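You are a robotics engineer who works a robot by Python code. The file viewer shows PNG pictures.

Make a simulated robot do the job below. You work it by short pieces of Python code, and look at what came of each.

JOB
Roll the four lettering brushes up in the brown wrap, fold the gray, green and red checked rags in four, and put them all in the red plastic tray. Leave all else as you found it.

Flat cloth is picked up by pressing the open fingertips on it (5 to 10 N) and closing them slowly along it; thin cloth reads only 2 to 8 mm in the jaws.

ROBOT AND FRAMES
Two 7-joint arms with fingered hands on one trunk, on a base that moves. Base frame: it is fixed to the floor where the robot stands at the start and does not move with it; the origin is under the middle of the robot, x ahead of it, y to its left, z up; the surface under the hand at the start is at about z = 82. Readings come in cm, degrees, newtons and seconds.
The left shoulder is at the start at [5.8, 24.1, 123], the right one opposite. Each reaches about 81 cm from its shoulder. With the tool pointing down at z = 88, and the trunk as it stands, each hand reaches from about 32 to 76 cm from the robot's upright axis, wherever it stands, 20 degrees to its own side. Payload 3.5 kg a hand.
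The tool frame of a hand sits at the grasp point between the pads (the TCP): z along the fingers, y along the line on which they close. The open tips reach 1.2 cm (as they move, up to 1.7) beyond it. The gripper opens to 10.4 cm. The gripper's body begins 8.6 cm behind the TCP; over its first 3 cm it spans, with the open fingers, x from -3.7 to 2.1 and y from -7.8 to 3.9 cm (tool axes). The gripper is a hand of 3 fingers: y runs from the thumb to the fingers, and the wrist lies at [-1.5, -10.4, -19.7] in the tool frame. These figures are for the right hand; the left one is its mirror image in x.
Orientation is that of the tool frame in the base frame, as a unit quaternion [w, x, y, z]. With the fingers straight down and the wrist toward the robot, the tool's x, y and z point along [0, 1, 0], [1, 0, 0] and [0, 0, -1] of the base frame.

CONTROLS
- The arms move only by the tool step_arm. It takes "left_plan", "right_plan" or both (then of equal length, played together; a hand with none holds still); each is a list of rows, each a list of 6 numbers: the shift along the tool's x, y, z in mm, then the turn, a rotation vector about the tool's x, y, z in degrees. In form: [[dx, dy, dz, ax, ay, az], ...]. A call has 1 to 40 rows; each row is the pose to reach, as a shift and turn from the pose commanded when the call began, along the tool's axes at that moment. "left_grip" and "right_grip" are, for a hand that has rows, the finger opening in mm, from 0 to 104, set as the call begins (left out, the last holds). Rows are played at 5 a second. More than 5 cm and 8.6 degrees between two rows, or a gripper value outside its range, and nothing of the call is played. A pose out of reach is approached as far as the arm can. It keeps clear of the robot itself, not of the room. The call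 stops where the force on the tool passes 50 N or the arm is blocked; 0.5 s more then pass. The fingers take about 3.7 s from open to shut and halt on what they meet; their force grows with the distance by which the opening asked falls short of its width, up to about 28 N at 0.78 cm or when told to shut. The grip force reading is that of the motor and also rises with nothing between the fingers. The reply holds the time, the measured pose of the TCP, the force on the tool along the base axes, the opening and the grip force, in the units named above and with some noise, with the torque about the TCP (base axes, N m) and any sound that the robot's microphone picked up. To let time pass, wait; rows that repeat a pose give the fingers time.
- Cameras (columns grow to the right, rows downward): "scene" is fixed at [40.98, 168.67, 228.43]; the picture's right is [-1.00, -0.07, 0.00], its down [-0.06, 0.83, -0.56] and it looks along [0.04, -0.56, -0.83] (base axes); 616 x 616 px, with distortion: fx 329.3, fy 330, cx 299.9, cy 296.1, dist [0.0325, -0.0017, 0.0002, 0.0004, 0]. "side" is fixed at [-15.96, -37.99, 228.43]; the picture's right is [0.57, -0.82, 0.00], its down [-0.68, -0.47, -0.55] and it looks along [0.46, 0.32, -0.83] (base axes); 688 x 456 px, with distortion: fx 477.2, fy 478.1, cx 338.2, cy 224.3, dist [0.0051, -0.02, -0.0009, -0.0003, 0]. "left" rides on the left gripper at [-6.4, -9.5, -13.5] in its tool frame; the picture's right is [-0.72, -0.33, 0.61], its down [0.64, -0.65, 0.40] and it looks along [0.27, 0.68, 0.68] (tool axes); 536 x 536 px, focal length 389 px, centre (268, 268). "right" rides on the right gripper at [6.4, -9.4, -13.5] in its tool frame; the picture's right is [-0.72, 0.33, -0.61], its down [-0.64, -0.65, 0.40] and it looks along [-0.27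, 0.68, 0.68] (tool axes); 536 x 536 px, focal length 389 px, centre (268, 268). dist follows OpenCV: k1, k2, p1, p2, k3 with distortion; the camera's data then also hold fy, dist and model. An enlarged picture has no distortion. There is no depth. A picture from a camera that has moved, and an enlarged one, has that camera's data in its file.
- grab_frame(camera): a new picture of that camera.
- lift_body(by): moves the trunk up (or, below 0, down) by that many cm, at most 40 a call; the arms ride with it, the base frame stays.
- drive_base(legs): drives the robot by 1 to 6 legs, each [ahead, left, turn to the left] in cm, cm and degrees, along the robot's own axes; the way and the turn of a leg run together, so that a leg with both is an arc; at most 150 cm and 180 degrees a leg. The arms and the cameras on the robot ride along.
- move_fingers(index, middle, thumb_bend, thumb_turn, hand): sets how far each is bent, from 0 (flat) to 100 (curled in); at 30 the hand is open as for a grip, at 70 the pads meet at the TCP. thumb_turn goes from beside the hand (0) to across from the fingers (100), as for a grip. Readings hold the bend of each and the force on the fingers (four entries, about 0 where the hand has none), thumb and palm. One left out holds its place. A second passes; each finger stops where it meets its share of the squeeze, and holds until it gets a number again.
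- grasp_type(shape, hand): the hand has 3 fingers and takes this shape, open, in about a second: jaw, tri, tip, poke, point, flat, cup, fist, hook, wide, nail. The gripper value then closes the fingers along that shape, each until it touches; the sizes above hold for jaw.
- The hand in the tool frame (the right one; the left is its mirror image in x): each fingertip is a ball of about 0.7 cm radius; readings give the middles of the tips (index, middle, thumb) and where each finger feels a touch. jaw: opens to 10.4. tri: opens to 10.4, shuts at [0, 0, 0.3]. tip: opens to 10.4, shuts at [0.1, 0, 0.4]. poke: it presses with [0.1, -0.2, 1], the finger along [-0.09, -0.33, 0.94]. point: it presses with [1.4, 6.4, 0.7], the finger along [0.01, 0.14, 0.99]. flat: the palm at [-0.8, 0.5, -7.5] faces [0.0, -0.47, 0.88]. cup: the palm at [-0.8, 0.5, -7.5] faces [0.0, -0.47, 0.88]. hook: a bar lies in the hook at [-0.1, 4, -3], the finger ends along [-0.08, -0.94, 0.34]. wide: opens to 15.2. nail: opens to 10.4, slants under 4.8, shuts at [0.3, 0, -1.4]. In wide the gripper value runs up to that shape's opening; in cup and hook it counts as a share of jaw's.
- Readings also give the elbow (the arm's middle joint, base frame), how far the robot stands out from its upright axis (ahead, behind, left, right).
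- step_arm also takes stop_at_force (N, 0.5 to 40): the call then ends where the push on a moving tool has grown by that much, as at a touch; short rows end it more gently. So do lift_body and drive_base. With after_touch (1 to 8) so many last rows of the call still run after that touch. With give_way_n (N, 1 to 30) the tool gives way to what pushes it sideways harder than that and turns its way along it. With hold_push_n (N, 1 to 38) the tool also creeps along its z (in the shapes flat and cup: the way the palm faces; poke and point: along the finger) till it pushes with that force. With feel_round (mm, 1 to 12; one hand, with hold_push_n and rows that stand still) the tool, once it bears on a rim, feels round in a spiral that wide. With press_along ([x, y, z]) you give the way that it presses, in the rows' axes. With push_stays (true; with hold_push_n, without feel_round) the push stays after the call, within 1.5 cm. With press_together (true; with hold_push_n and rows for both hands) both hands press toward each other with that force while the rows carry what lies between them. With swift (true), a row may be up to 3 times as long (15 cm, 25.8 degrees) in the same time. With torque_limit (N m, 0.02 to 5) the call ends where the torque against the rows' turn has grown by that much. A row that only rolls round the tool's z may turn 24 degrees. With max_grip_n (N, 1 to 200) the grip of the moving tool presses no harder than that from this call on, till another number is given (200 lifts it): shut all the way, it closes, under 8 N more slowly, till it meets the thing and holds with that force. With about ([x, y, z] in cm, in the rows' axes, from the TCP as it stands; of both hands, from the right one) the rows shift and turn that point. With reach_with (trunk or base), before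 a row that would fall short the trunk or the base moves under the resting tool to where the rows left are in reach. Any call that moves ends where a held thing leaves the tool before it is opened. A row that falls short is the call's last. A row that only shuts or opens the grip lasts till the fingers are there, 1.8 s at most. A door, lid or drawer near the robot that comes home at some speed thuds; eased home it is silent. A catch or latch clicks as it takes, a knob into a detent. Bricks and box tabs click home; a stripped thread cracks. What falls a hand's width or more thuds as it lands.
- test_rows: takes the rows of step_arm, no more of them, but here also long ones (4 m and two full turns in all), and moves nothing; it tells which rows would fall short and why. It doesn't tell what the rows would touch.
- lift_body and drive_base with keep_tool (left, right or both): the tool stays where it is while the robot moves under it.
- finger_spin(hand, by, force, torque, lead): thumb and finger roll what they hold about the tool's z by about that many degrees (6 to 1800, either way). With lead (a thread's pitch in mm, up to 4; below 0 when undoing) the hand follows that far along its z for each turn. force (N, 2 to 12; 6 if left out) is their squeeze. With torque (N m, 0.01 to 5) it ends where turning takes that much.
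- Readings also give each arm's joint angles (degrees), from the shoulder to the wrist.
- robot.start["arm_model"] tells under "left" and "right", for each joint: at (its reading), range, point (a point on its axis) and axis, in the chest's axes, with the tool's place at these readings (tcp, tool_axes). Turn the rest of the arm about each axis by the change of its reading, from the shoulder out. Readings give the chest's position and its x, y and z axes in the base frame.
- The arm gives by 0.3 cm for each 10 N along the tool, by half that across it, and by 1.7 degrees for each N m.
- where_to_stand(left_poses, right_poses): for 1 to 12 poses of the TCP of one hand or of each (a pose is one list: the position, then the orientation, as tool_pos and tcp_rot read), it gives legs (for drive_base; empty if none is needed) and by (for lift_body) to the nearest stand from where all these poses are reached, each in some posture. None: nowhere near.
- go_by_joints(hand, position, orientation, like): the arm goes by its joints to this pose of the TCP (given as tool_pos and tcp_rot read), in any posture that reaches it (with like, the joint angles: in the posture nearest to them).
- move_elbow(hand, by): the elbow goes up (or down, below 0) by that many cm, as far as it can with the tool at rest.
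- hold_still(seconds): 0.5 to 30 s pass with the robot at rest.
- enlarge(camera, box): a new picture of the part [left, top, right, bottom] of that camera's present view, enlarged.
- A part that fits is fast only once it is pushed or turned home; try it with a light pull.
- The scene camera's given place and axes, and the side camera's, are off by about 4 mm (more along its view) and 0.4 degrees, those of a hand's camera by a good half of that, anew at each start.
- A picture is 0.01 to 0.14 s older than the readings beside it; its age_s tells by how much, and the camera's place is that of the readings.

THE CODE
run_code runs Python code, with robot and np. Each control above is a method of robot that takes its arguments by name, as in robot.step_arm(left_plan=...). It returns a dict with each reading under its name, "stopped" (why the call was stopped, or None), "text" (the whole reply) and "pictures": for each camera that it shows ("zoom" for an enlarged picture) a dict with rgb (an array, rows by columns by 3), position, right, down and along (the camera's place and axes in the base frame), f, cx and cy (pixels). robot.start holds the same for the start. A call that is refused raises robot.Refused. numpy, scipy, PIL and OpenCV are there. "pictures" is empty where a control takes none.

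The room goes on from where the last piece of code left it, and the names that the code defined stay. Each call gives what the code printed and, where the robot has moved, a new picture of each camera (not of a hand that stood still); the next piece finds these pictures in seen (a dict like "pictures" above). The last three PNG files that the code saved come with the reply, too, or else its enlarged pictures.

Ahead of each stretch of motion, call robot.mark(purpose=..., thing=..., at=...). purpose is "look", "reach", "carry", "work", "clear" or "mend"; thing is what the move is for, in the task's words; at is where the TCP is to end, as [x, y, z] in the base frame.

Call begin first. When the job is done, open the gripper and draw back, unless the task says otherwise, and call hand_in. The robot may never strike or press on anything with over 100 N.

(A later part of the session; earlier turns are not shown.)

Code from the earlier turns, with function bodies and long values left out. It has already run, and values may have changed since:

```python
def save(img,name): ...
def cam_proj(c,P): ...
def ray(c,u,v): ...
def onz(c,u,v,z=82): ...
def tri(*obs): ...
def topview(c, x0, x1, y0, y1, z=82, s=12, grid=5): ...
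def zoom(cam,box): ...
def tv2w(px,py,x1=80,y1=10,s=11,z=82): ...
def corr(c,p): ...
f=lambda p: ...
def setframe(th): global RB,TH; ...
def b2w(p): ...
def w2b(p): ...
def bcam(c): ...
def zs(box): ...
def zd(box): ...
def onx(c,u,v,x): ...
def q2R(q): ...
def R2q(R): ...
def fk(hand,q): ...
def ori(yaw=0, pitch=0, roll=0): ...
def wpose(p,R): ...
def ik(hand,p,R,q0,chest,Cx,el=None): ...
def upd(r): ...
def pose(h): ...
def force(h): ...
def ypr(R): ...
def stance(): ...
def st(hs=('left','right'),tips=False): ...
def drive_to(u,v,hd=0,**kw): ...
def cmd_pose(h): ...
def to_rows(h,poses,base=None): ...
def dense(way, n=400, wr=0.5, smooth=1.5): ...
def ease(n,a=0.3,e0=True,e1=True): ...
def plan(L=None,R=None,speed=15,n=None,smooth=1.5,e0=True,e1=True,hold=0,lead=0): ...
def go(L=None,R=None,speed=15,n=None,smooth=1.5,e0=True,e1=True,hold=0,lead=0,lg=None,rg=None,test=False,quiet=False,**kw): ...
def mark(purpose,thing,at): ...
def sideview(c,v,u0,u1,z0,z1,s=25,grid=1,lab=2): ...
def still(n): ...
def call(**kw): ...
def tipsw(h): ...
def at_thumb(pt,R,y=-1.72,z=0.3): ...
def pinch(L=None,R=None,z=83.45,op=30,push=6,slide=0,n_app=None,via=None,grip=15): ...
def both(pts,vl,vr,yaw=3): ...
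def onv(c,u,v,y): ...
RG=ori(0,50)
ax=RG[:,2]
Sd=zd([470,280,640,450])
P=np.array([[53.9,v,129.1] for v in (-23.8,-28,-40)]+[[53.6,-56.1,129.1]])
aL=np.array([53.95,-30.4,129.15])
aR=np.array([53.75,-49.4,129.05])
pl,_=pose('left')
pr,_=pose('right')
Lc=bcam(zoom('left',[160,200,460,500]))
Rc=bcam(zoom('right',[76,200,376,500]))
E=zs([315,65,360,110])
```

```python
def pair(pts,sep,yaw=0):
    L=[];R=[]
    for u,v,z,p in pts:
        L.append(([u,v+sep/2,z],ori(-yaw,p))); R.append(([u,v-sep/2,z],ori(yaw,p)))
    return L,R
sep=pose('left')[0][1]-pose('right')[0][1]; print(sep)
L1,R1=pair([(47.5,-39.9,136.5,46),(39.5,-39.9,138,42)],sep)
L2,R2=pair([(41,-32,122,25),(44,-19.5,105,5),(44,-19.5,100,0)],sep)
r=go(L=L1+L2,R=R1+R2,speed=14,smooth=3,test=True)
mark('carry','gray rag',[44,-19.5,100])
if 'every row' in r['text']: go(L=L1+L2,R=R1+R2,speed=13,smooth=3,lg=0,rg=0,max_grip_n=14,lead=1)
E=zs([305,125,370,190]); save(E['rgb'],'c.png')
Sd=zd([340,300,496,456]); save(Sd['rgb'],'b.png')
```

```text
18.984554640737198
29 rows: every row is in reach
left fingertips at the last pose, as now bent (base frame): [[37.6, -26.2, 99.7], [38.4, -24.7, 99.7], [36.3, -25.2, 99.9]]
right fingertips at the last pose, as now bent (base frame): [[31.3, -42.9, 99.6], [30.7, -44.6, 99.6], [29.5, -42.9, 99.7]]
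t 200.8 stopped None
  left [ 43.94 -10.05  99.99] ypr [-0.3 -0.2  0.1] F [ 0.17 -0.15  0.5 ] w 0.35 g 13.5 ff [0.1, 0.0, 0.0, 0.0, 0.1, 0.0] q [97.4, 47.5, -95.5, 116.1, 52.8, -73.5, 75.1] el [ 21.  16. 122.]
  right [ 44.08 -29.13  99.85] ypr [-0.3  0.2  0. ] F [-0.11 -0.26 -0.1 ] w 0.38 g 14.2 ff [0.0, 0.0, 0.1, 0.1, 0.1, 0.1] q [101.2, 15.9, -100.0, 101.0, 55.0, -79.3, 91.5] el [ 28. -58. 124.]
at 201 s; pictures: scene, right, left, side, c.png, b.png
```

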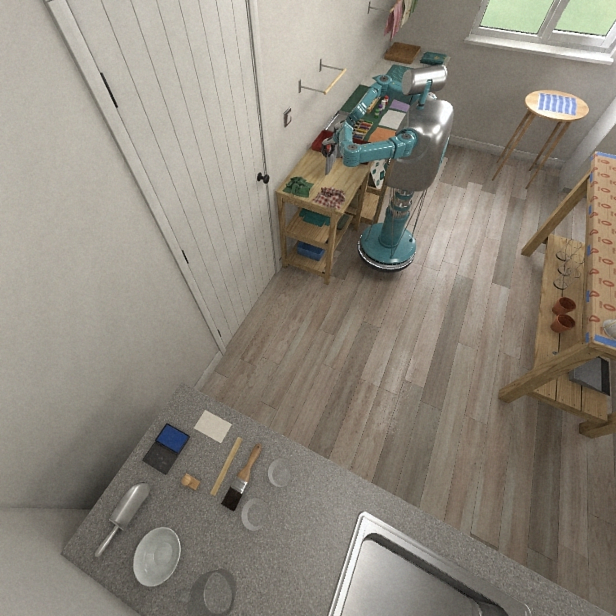

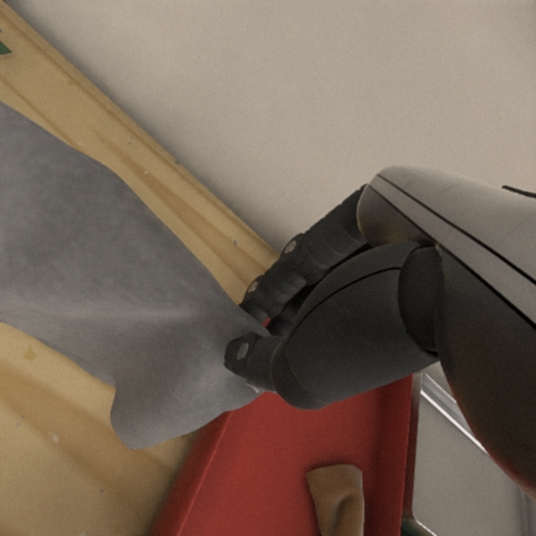

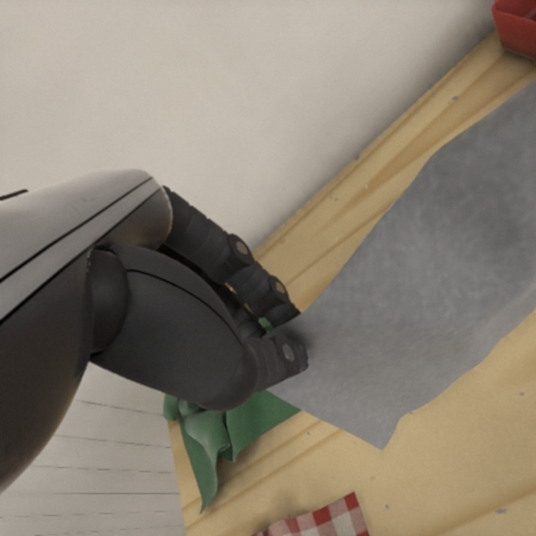

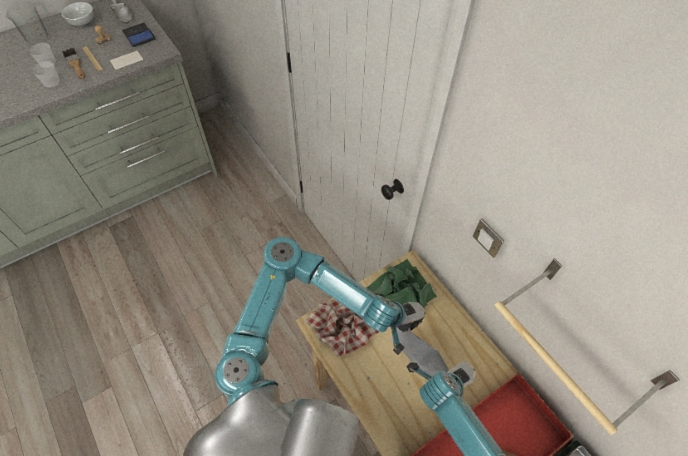

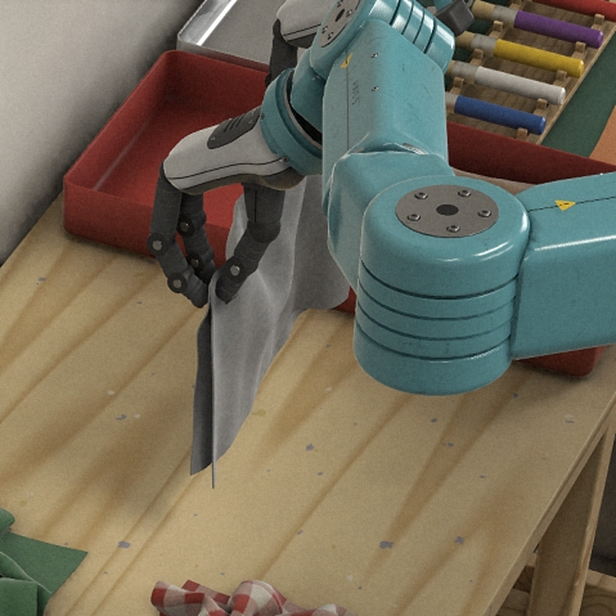

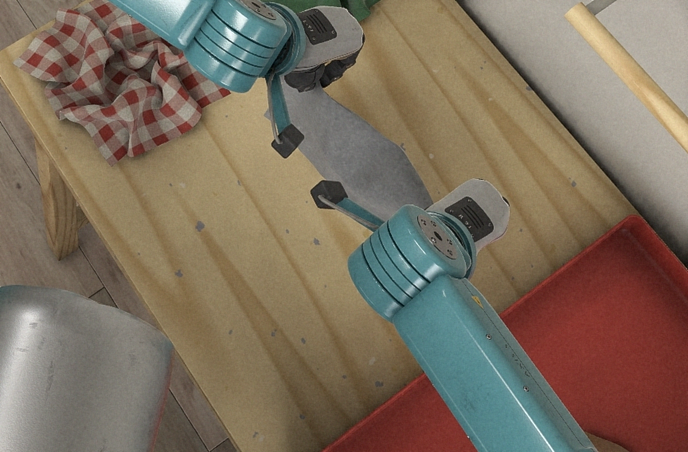

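```python
Lf=bcam(seen['left']); Rf=bcam(seen['right'])
c,e=tri((Lf,383,450),(E,213,488)); print(c,e, onv(E,191,474,c[1]), 'R corner',tri((Rf,133,448),(E,347,300)))
Hh=100-c[2]; print('drop',Hh)
z0=82.1+Hh
sep2=sep+0.5
pts=[(43.8,-19.5,z0+0.2,0),(41.5,-19.5,z0-1.6,0),(36,-19.5,z0-6.5,3),(31.5,-19.5,z0-10.8,8),(28.6,-19.5,84.2,12)]
Lw,Rw=pair(pts,sep2)
r=go(L=Lw,R=Rw,speed=9,test=True)
mark('work','gray rag',[28.6,-19.5,84.2])
if 'every row' in r['text'] and 12<Hh<17: go(L=Lw,R=Rw,speed=9,smooth=1)
E=zs([305,135,370,200]); save(E['rgb'],'c.png')
Sd=zd([340,300,496,456]); save(topview(Sd,20,56,-38,-2,z=82.4,s=22,grid=2),'b.png')
```

```text
[41.77 -7.06 86.11] [0.03, 0.03] [43.49 -7.06 86.72] R corner (array([ 41.07, -30.4 ,  87.1 ]), [0.24, 0.24])
drop 13.888952704064806
18 rows: every row is in reach
left fingertips at the last pose, as now bent (base frame): [[23.3, -20.5, 84.1], [23.9, -18.8, 84.1], [22.2, -19.4, 83.9]]
right fingertips at the last pose, as now bent (base frame): [[16.7, -37.4, 84.0], [16.0, -39.0, 84.1], [15.2, -37.5, 83.9]]
t 205.1 stopped None
  left [28.52 -9.9  84.24] ypr [ 0.1 11.9 -0.3] F [ 0.18 -0.47  0.5 ] w 0.35 g 13.9 ff [0.0, 0.1, 0.0, 0.1, 0.0, 0.0] q [66.5, 52.0, -114.4, 138.0, -8.5, -85.5, 105.7] el [ 16.  18. 110.]
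  right [ 28.56 -29.36  84.22] ypr [ 0.2 11.8 -0.3] F [-0.06 -0.13 -0.2 ] w 0.38 g 14.0 ff [0.1, 0.0, 0.1, 0.0, 0.0, 0.0] q [80.3, 7.1, -122.4, 121.1, 17.5, -101.1, 126.9] el [ 27. -53. 112.]
at 205 s; pictures: scene, right, left, side, c.png, b.png
```

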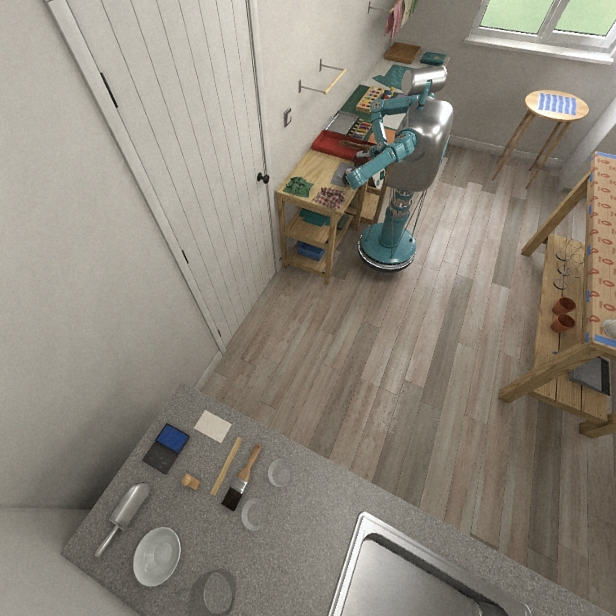

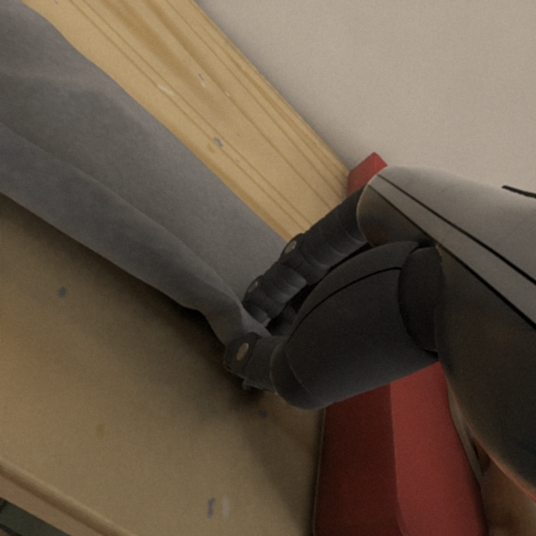

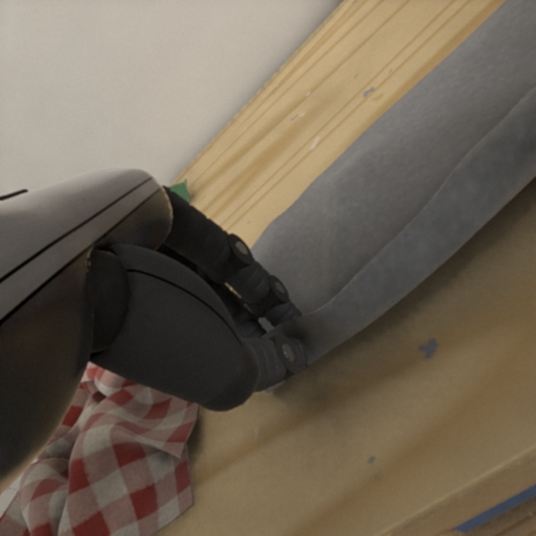

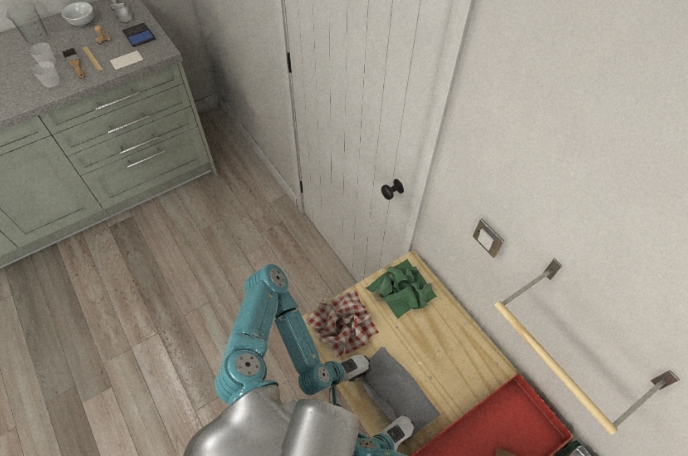

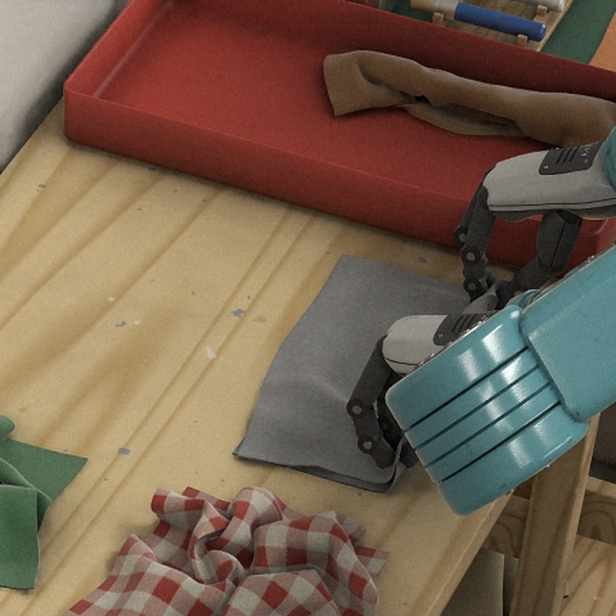

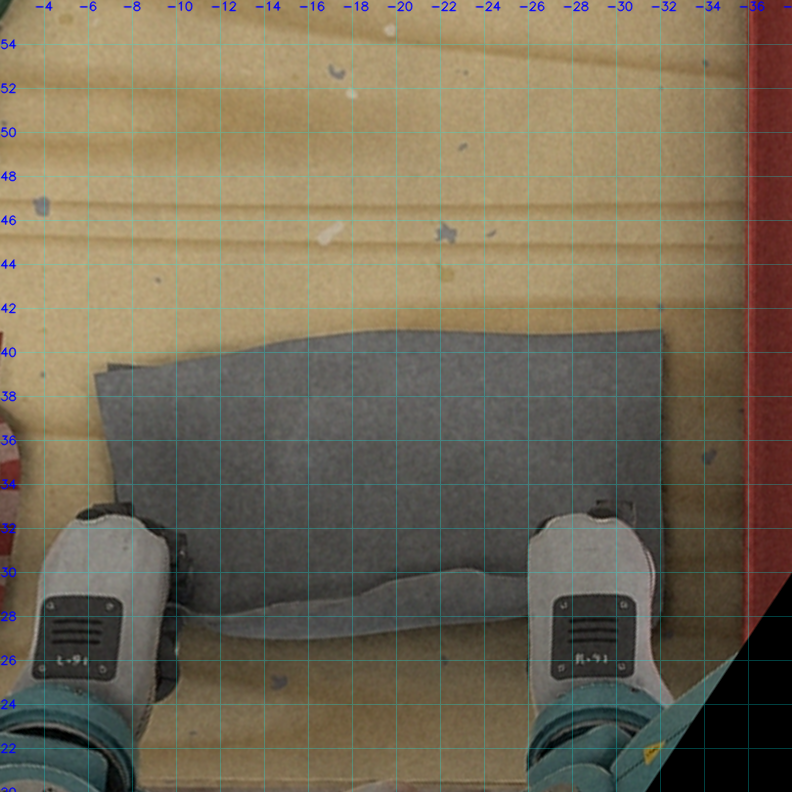

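```python
pl,Rl=pose('left');pr,Rr=pose('right')
r=go(L=[(pl+[-0.3,0.9,0],Rl)],R=[(pr+[-0.3,-0.9,0],Rr)],n=6,stop_at_force=3.5)
E=zs([320,160,365,205]); save(E['rgb'],'c.png')
Sd=zd([340,330,466,456]); save(topview(Sd,20,46,-38,-2,z=82.4,s=24,grid=2),'b.png')
```

```text
t 206.6 stopped None
  left [28.2  -9.05 84.26] ypr [ 0.1 11.9 -0.3] F [ 0.21 -3.25  0.1 ] w 0.35 g 14.0 ff [0.0, 0.1, 0.0, 0.0, 0.1, 0.0] q [66.5, 54.2, -114.9, 138.8, -9.5, -84.3, 105.6] el [ 15.  19. 111.]
  right [ 28.24 -30.16  84.3 ] ypr [ 0.3 11.8 -0.3] F [-0.49  2.6   0.6 ] w 0.38 g 14.2 ff [0.2, 0.0, 0.1, 0.1, 0.1, 0.0] q [77.9, 10.0, -120.7, 122.9, 14.6, -102.5, 124.2] el [ 26. -55. 111.]
at 207 s; pictures: scene, right, left, side, c.png, b.png
```

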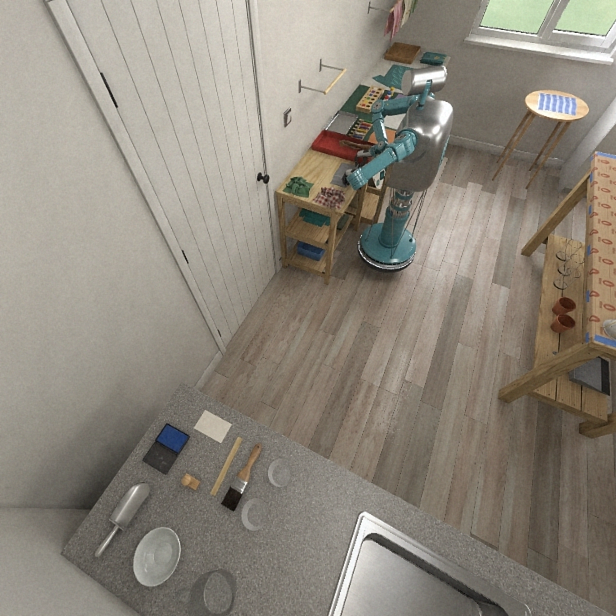

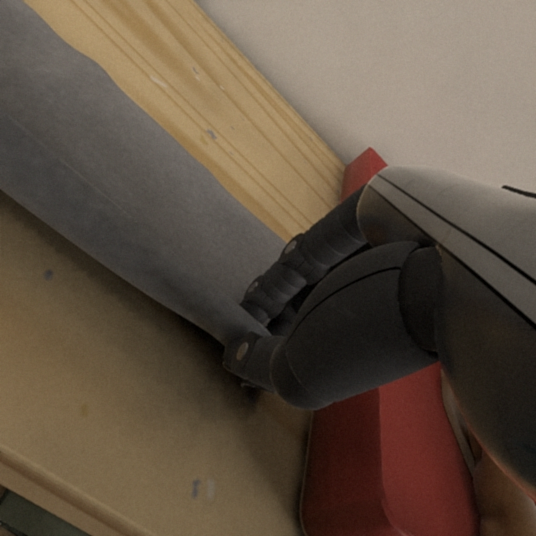

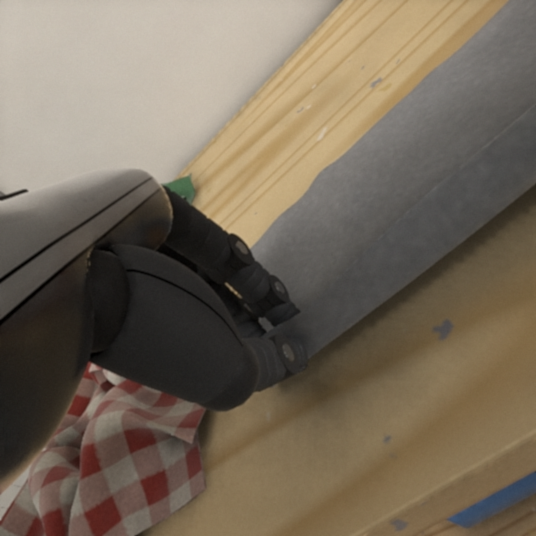

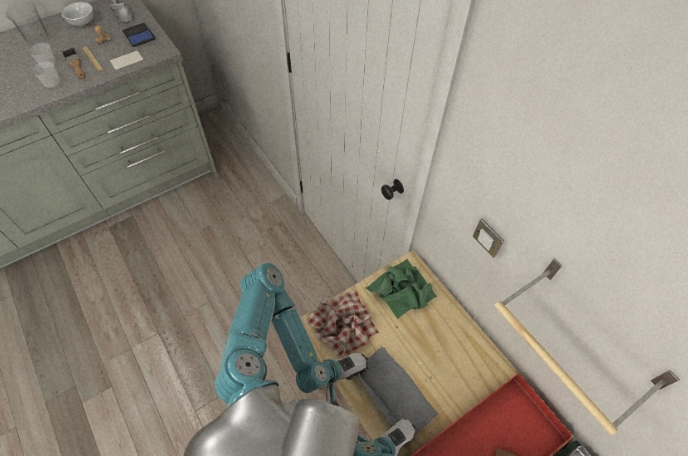

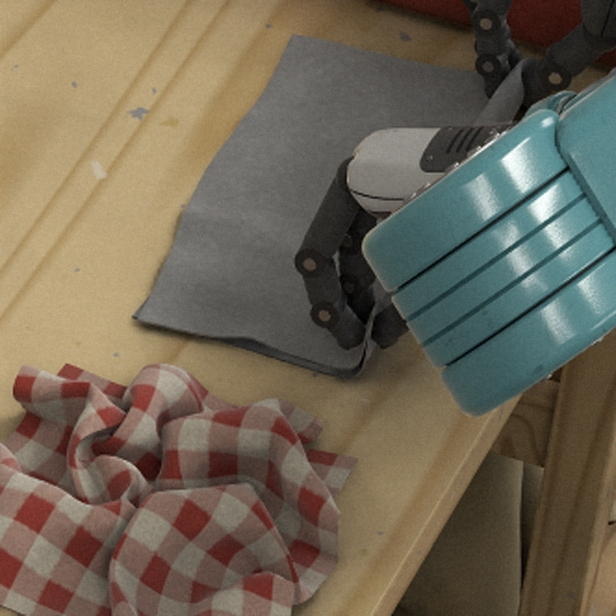

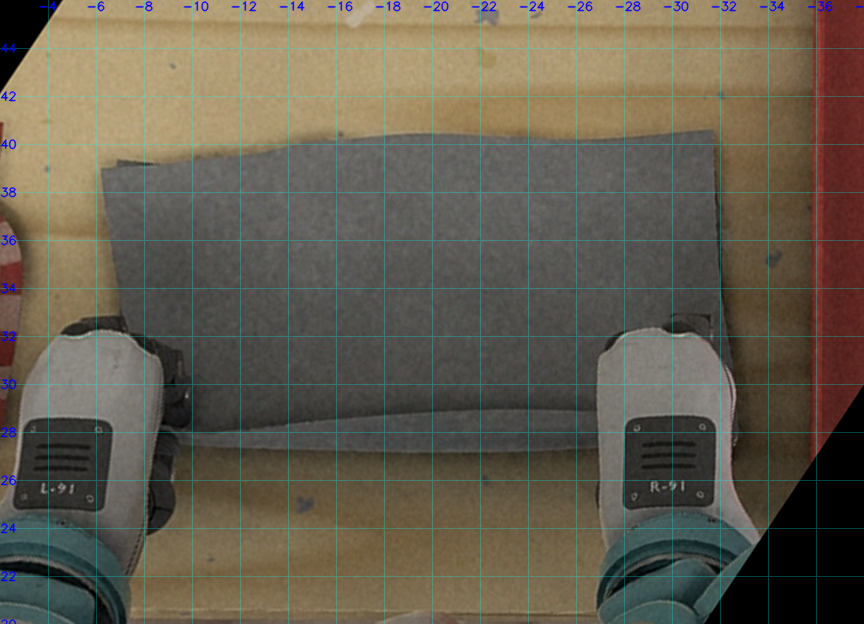

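```python
pl,Rl=pose('left');pr,Rr=pose('right')
for du,pit in((0,25),(0,32),(0,38),(-1.5,30),(-2.5,20),(-3,10)):
    print(du,pit,end=' '); r=robot.test_rows(**plan(L=[(pl+[du,-0.15,0],ori(0,pit))],R=[(pr+[du,0.15,0],ori(0,pit))],n=5)); print(r['text'].split('\nleft fing')[0][:330])
```

```text
0 25 right hand would fall short: row 2, 3, 4, 5 (row 2: the arm would meet the robot's body; short by 0.0 cm and 3.0 degrees; the last pose is in reach with the trunk moved by 5.0 cm; with reach_with the robot looks for a place from which the rows are in reach)
0 32 right hand would fall short: row 2, 3, 4, 5 (row 2: the arm would meet the robot's body; short by 0.0 cm and 6.0 degrees; the last pose is in reach with the trunk moved by 5.0 cm; with reach_with the robot looks for a place from which the rows are in reach)
0 38 right hand would fall short: row 2, 3, 4, 5 (row 2: the arm would meet the robot's body; short by 0.0 cm and 8.0 degrees; the last pose is in reach with the trunk moved by 5.0 cm; with reach_with the robot looks for a place from which the rows are in reach)
-1.5 30 right hand would fall short: row 2, 3, 4, 5 (row 2: the arm would meet the robot's body; short by 0.5 cm and 6.0 degrees; the last pose is in reach with the trunk moved by 5.0 cm; with reach_with the robot looks for a place from which the rows are in reach)
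-2.5 20 right hand would fall short: row 2, 3, 4, 5 (row 2: the arm would meet the robot's body; short by 0.8 cm and 3.0 degrees; the last pose is in reach with the trunk moved by 10.0 cm; with reach_with the robot looks for a place from which the rows are in reach)
-3 10 right hand would fall short: row 2, 3, 4, 5 (row 2: the arm would meet the robot's body; short by 0.8 cm and 0.0 degrees; the last pose is in reach with the trunk moved by 5.0 cm; with reach_with the robot looks for a place from which the rows are in reach)
at 207 s; pictures: scene, side
```

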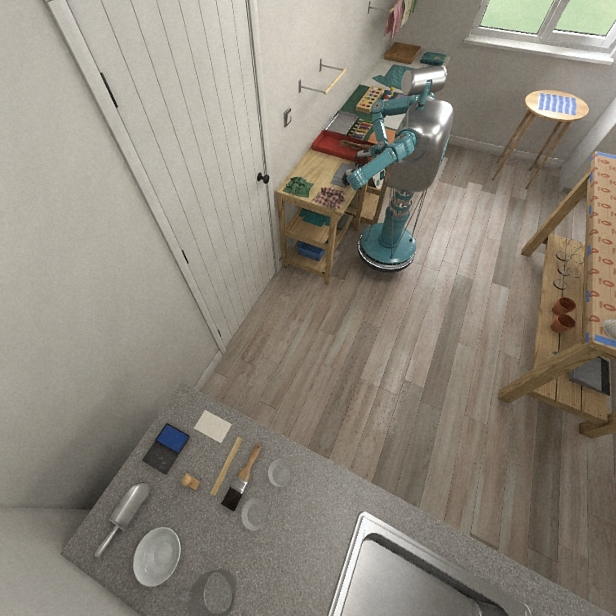

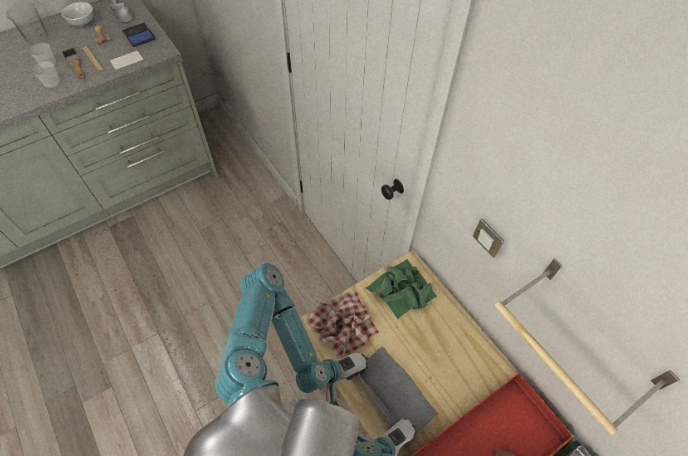

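```python
mark('work','gray rag',[27,-19.6,84])
r=upd(robot.lift_body(by=7,keep_tool='both')); st()
pl,Rl=pose('left');pr,Rr=pose('right')
Lw=[([27.0,pl[1]-0.1,84.1],ori(0,38))];Rw=[([27.0,pr[1]+0.1,84.1],ori(0,38))]
r=go(L=Lw,R=Rw,n=7,test=True)
if 'every row' in r['text']: go(L=Lw,R=Rw,n=7)
E=zs([320,160,365,205]); save(E['rgb'],'c.png')
Sd=zd([340,330,466,456]); save(topview(Sd,20,46,-38,-2,z=82.4,s=24,grid=2),'b.png')
```

```text
t 208.4 stopped None
  left [28.18 -9.07 84.19] ypr [ 0.1 11.9 -0.3] F [ 0.48 -3.14  0.7 ] w 0.35 g 14.3 ff [0.0, 0.0, 0.0, 0.0, 0.1, 0.0] q [59.8, 48.3, -118.2, 123.5, -14.7, -76.7, 112.5] el [ 14.  17. 115.]
  right [ 28.17 -30.18  84.24] ypr [ 0.3 11.7 -0.4] F [-0.08  2.66  0.3 ] w 0.38 g 13.7 ff [0.0, 0.0, 0.1, 0.0, 0.1, 0.0] q [69.9, 8.3, -126.6, 109.4, 8.9, -92.5, 126.7] el [ 24. -54. 115.]
7 rows: every row is in reach
left fingertips at the last pose, as now bent (base frame): [[22.3, -19.2, 84.2], [22.9, -17.5, 84.3], [21.3, -18.2, 83.5]]
right fingertips at the last pose, as now bent (base frame): [[15.0, -37.6, 84.3], [14.3, -39.2, 84.2], [13.7, -37.8, 83.5]]
t 210.1 stopped None
  left [26.99 -9.1  84.14] ypr [-0.2 37.9 -0. ] F [-0.27 -2.04  2.  ] w 0.35 g 14.2 ff [0.1, 0.1, 0.0, 0.0, 0.0, 0.0] q [43.4, 43.3, -120.1, 112.3, -51.7, -92.5, 122.4] el [ 11.  15. 110.]
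  right [ 27.   -30.13  84.16] ypr [ 0.1 38.1 -0. ] F [-0.14  1.99  1.8 ] w 0.38 g 13.9 ff [0.0, 0.1, 0.0, 0.0, 0.0, 0.0] q [49.2, 8.0, -126.6, 98.2, -30.0, -108.8, 121.5] el [ 17. -54. 106.]
at 210 s; pictures: scene, right, left, side, c.png, b.png
```

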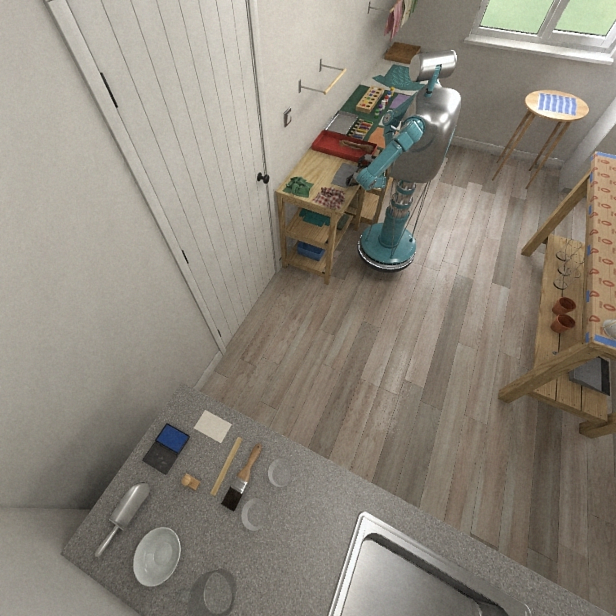

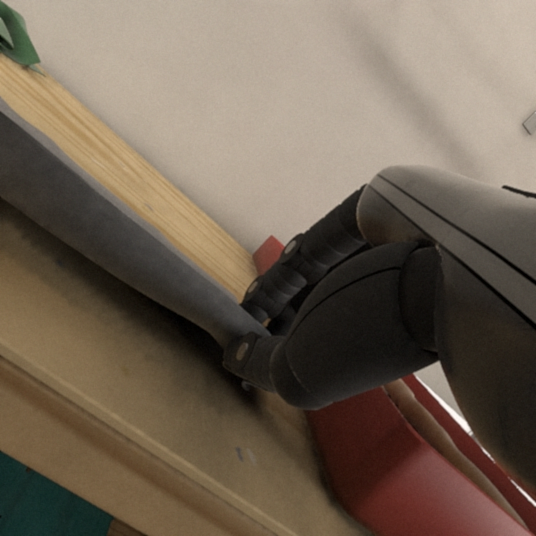

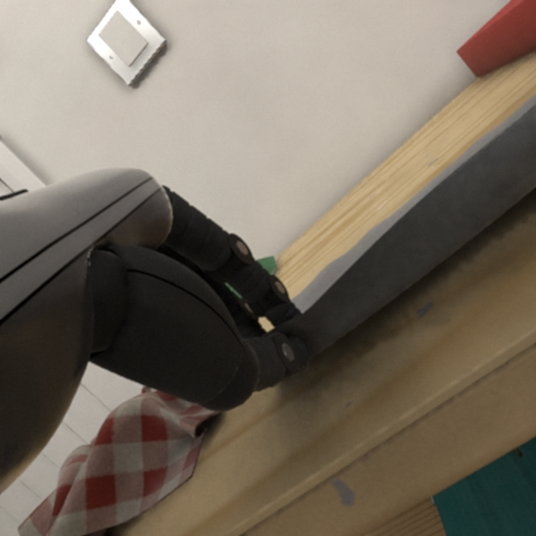

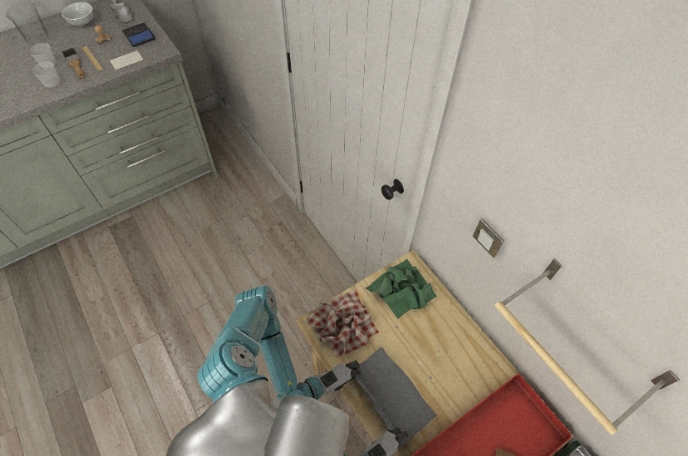

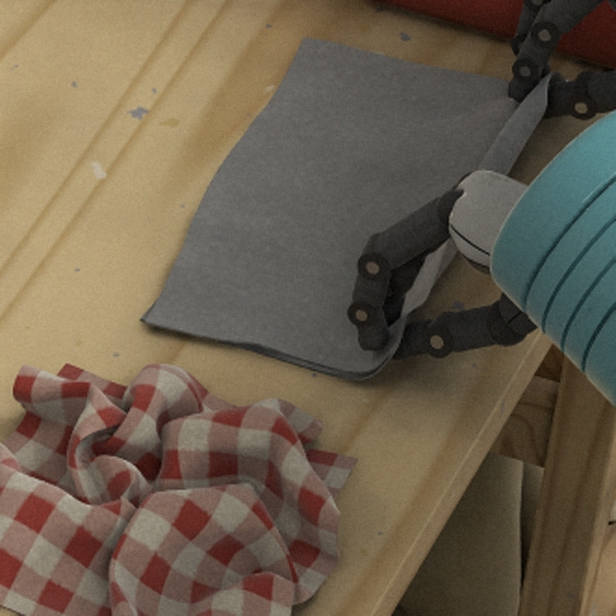

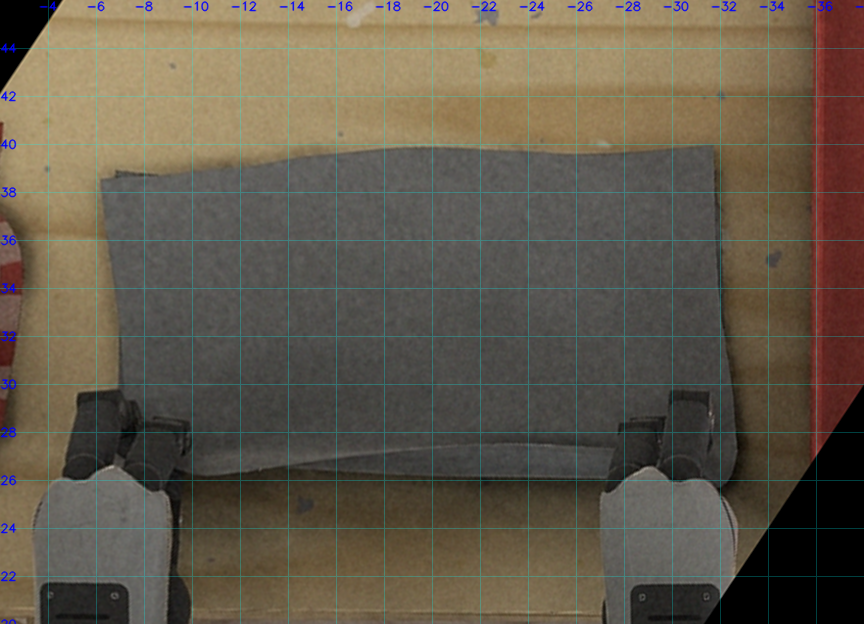

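```python
pl,Rl=pose('left');pr,Rr=pose('right')
Lw=[([26.2,pl[1]-0.2,84.2],ori(0,26)),([24.3,pl[1]-0.6,83.7],ori(0,4))];Rw=[([26.2,pr[1]+0.2,84.2],ori(0,26)),([24.3,pr[1]+0.6,83.7],ori(0,4))]
r=go(L=Lw,R=Rw,n=9,test=True)
if 'every row' in r['text']:
    go(L=Lw,R=Rw,n=9,lg=12,rg=12,smooth=0.7)
    mark('reach','gray rag',[32,-19.5,89])
    Lw=[([24.5,-9.5,87.5],ori(-5,0)),([28,-11,90],ori(-70,0))];Rw=[([24.7,-29.5,87.5],ori(5,0)),([36,-28,91],ori(70,0))]
    r=go(L=Lw,R=Rw,speed=18,test=True)
    if 'every row' in r['text']: go(L=Lw,R=Rw,speed=18,lg=32,rg=32)
E=zs([320,160,365,205]); save(E['rgb'],'c.png')
Sd=zd([340,330,466,456]); save(topview(Sd,20,46,-38,-2,z=82.4,s=24,grid=2),'b.png')
Lf=bcam(robot.grab_frame(camera='left')['pictures']['left']); Rf=bcam(robot.grab_frame(camera='right')['pictures']['right'])
a=topview(Lf,21,44,-36,-3,z=82.4,s=22,grid=2); b=topview(Rf,21,44,-36,-3,z=82.4,s=22,grid=2); save(np.vstack([a,b]),'a.png')
```

```text
9 rows: every row is in reach
left fingertips at the last pose, as now bent (base frame): [[19.5, -18.8, 83.4], [20.1, -17.1, 83.5], [18.3, -17.7, 83.5]]
right fingertips at the last pose, as now bent (base frame): [[12.7, -36.1, 83.4], [12.0, -37.6, 83.4], [11.3, -36.1, 83.4]]
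t 212.4 stopped None
  left [24.33 -9.72 83.68] ypr [0.4 3.9 0.1] F [ 0.7  -0.15  0.4 ] w 1.15 g 0.1 ff [0.0, 0.0, 0.1, 0.0, 0.0, 0.0] q [54.9, 49.2, -113.1, 127.2, -7.8, -78.0, 106.9] el [ 13.  17. 114.]
  right [ 24.32 -29.52  83.64] ypr [-0.4  3.8  0.2] F [-0.01 -1.08  0.2 ] w 1.22 g 0.0 ff [0.0, 0.0, 0.1, 0.0, 0.0, 0.0] q [48.2, 17.0, -103.6, 111.8, -0.6, -94.6, 103.3] el [ 17. -58. 107.]
14 rows: every row is in reach
left fingertips at the last pose, as now bent (base frame): [[21.4, -21.7, 89.6], [23.1, -21.8, 89.6], [22.1, -19.0, 89.7]]
right fingertips at the last pose, as now bent (base frame): [[23.7, -37.8, 90.7], [24.9, -38.9, 90.7], [22.3, -40.2, 90.8]]
t 215.5 stopped None
  left [ 28.04 -10.96  90.03] ypr [-70.2  -0.    0.2] F [-0.06 -0.13  0.3 ] w 3.14 g 0.0 ff [0.0, 0.0, 0.0, 0.0, 0.0, 0.0] q [102.1, 49.0, -142.8, 117.8, 54.1, -10.3, 18.3] el [ 18.  18. 129.]
  right [ 36.07 -27.99  91.04] ypr [70.3 -0.1 -0.4] F [ 0.11 -0.28  0.  ] w 3.14 g 0.1 ff [0.0, 0.1, 0.1, 0.0, 0.0, 0.1] q [90.2, 21.0, -120.2, 94.9, 71.6, -22.7, 15.4] el [ 26. -61. 125.]
at 215 s; pictures: scene, right, left, side, c.png, b.png, a.png
```

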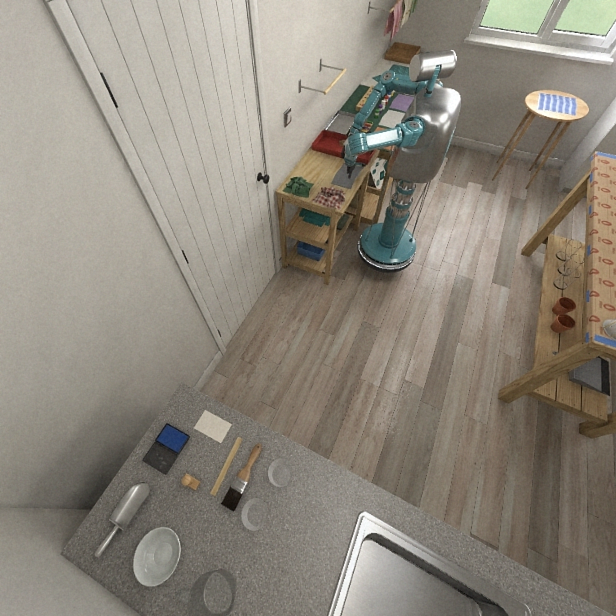

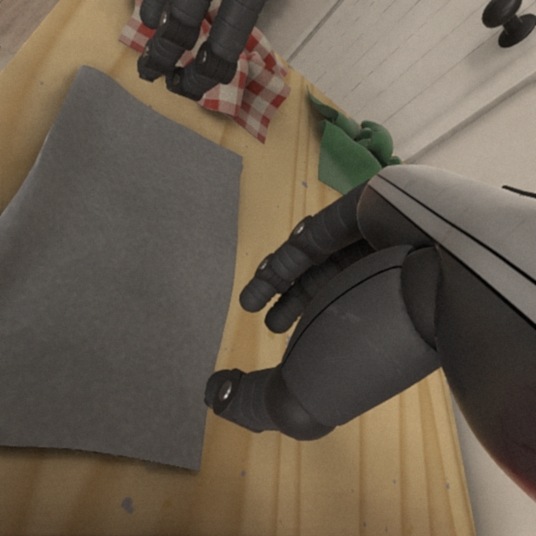

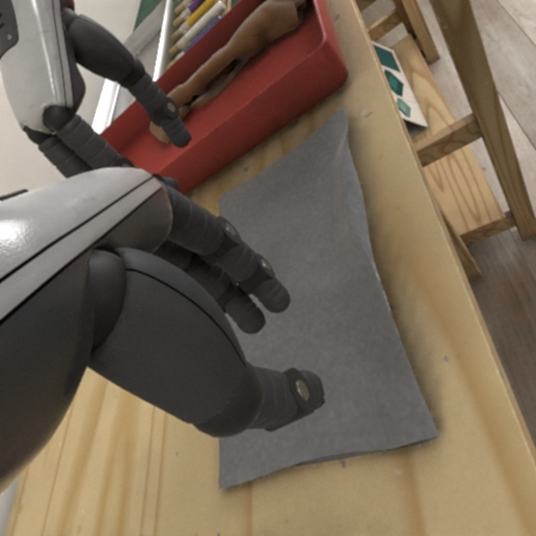

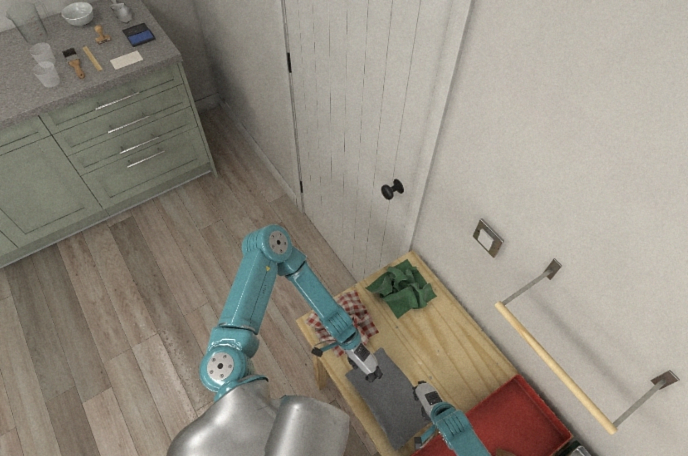

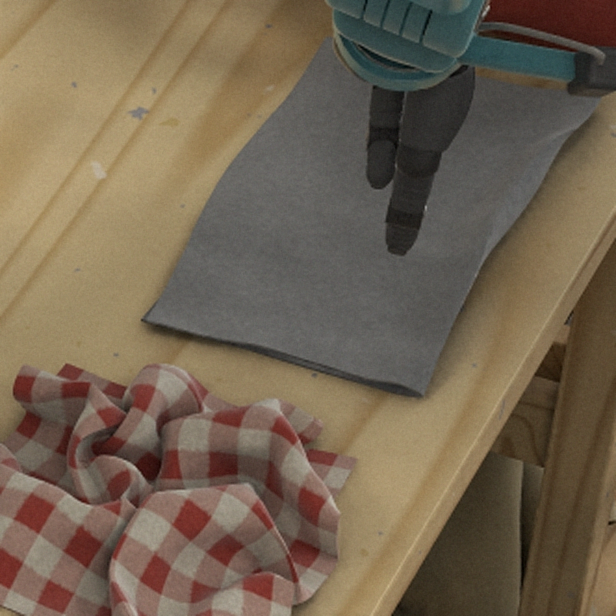

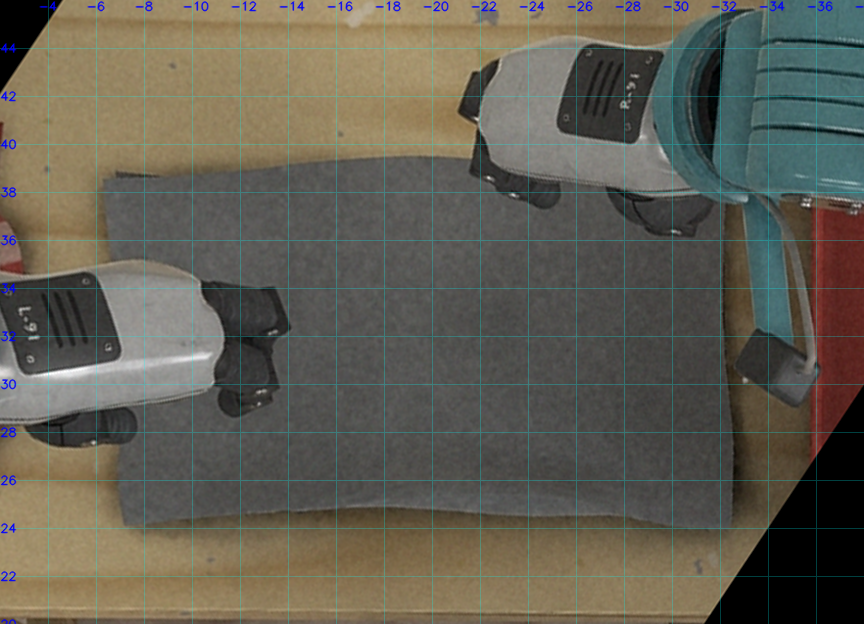

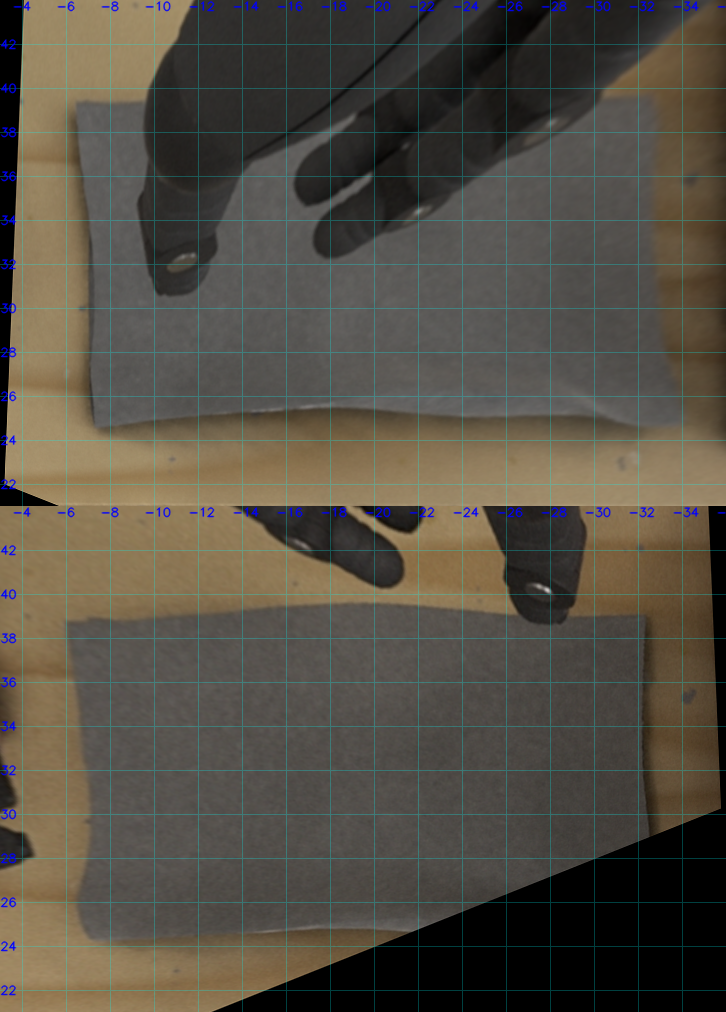

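```python
YL=ori(-88);YR=ori(92)
Lw=[([27.3,-19.7,86.5],YL),([27.3,-19.7,83.6],YL)];Rw=[([37,-19.4,86.5],YR),([37,-19.4,83.6],YR)]
r=go(L=Lw,R=Rw,speed=12,test=True)
mark('reach','gray rag',[32,-19.5,83.3])
if 'every row' in r['text']:
    go(L=Lw,R=Rw,speed=12,lg=34,rg=34)
    pinch(L=1,R=1,push=7)
Sd=zd([340,330,466,456]); save(topview(Sd,20,46,-38,-2,z=82.4,s=24,grid=2),'b.png')
Lc=bcam(zoom('left',[180,200,480,500])); save(Lc['rgb'],'a.png')
Rc=bcam(zoom('right',[56,200,356,500])); save(Rc['rgb'],'c.png')
```

```text
8 rows: every row is in reach
left fingertips at the last pose, as now bent (base frame): [[16.8, -30.3, 83.2], [18.4, -30.8, 83.2], [18.9, -26.0, 83.3]]
right fingertips at the last pose, as now bent (base frame): [[27.5, -29.1, 83.2], [29.1, -29.7, 83.2], [26.5, -33.8, 83.3]]
t 217.5 stopped None
  left [ 27.21 -19.71  83.64] ypr [-88.1  -0.    0.1] F [-0.02  0.32  0.8 ] w 3.3 g 0.1 ff [0.1, 0.0, 0.0, 0.1, 0.0, 0.0] q [84.4, 32.4, -130.5, 102.1, 86.6, -12.3, -24.1] el [ 23.  10. 123.]
  right [ 36.92 -19.35  83.61] ypr [91.9  0.1  0. ] F [ 0.31 -0.52  0.4 ] w 3.33 g 0.1 ff [0.1, 0.0, 0.0, 0.0, 0.1, 0.0] q [70.1, 1.1, -105.3, 55.2, 110.4, -35.9, -53.5] el [ 24. -50. 116.]
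pressed [('left', array([ 27.24, -19.86,  83.31]), array([-0.05,  0.41,  7.7 ])), ('right', array([ 36.94, -19.32,  83.32]), array([-1.18, -1.65,  9.1 ]))]
t 222.9 stopped None
  left [ 27.26 -19.84  83.36] ypr [-88.    0.1   0.2] F [-0.32 -0.56  6.8 ] w 0.0 g 15.2 ff [0.0, 0.0, 0.0, 0.1, 0.0, 0.0] q [83.7, 32.1, -130.2, 101.3, 86.7, -12.1, -24.6] el [ 23.  10. 122.]
    tips [[-0.23, 0.3, 0.42], [1.19, 0.39, 0.41], [0.28, -1.11, 0.45]] bend [70.0, 70.0, 70.0, 100.0]
  right [ 36.81 -19.28  83.37] ypr [91.8  0.2  0. ] F [-1.55 -0.72  6.5 ] w 0.0 g 15.1 ff [0.1, 0.0, 0.0, 0.0, 0.0, 0.0] q [69.5, 0.7, -104.9, 54.5, 110.1, -36.0, -53.9] el [ 24. -50. 116.]
    tips [[0.19, 0.35, 0.42], [-1.15, 0.14, 0.3], [-0.15, -0.94, 0.41]] bend [69.0, 71.0, 70.0, 100.0]
at 223 s; pictures: scene, right, left, side, b.png, a.png, c.png
```

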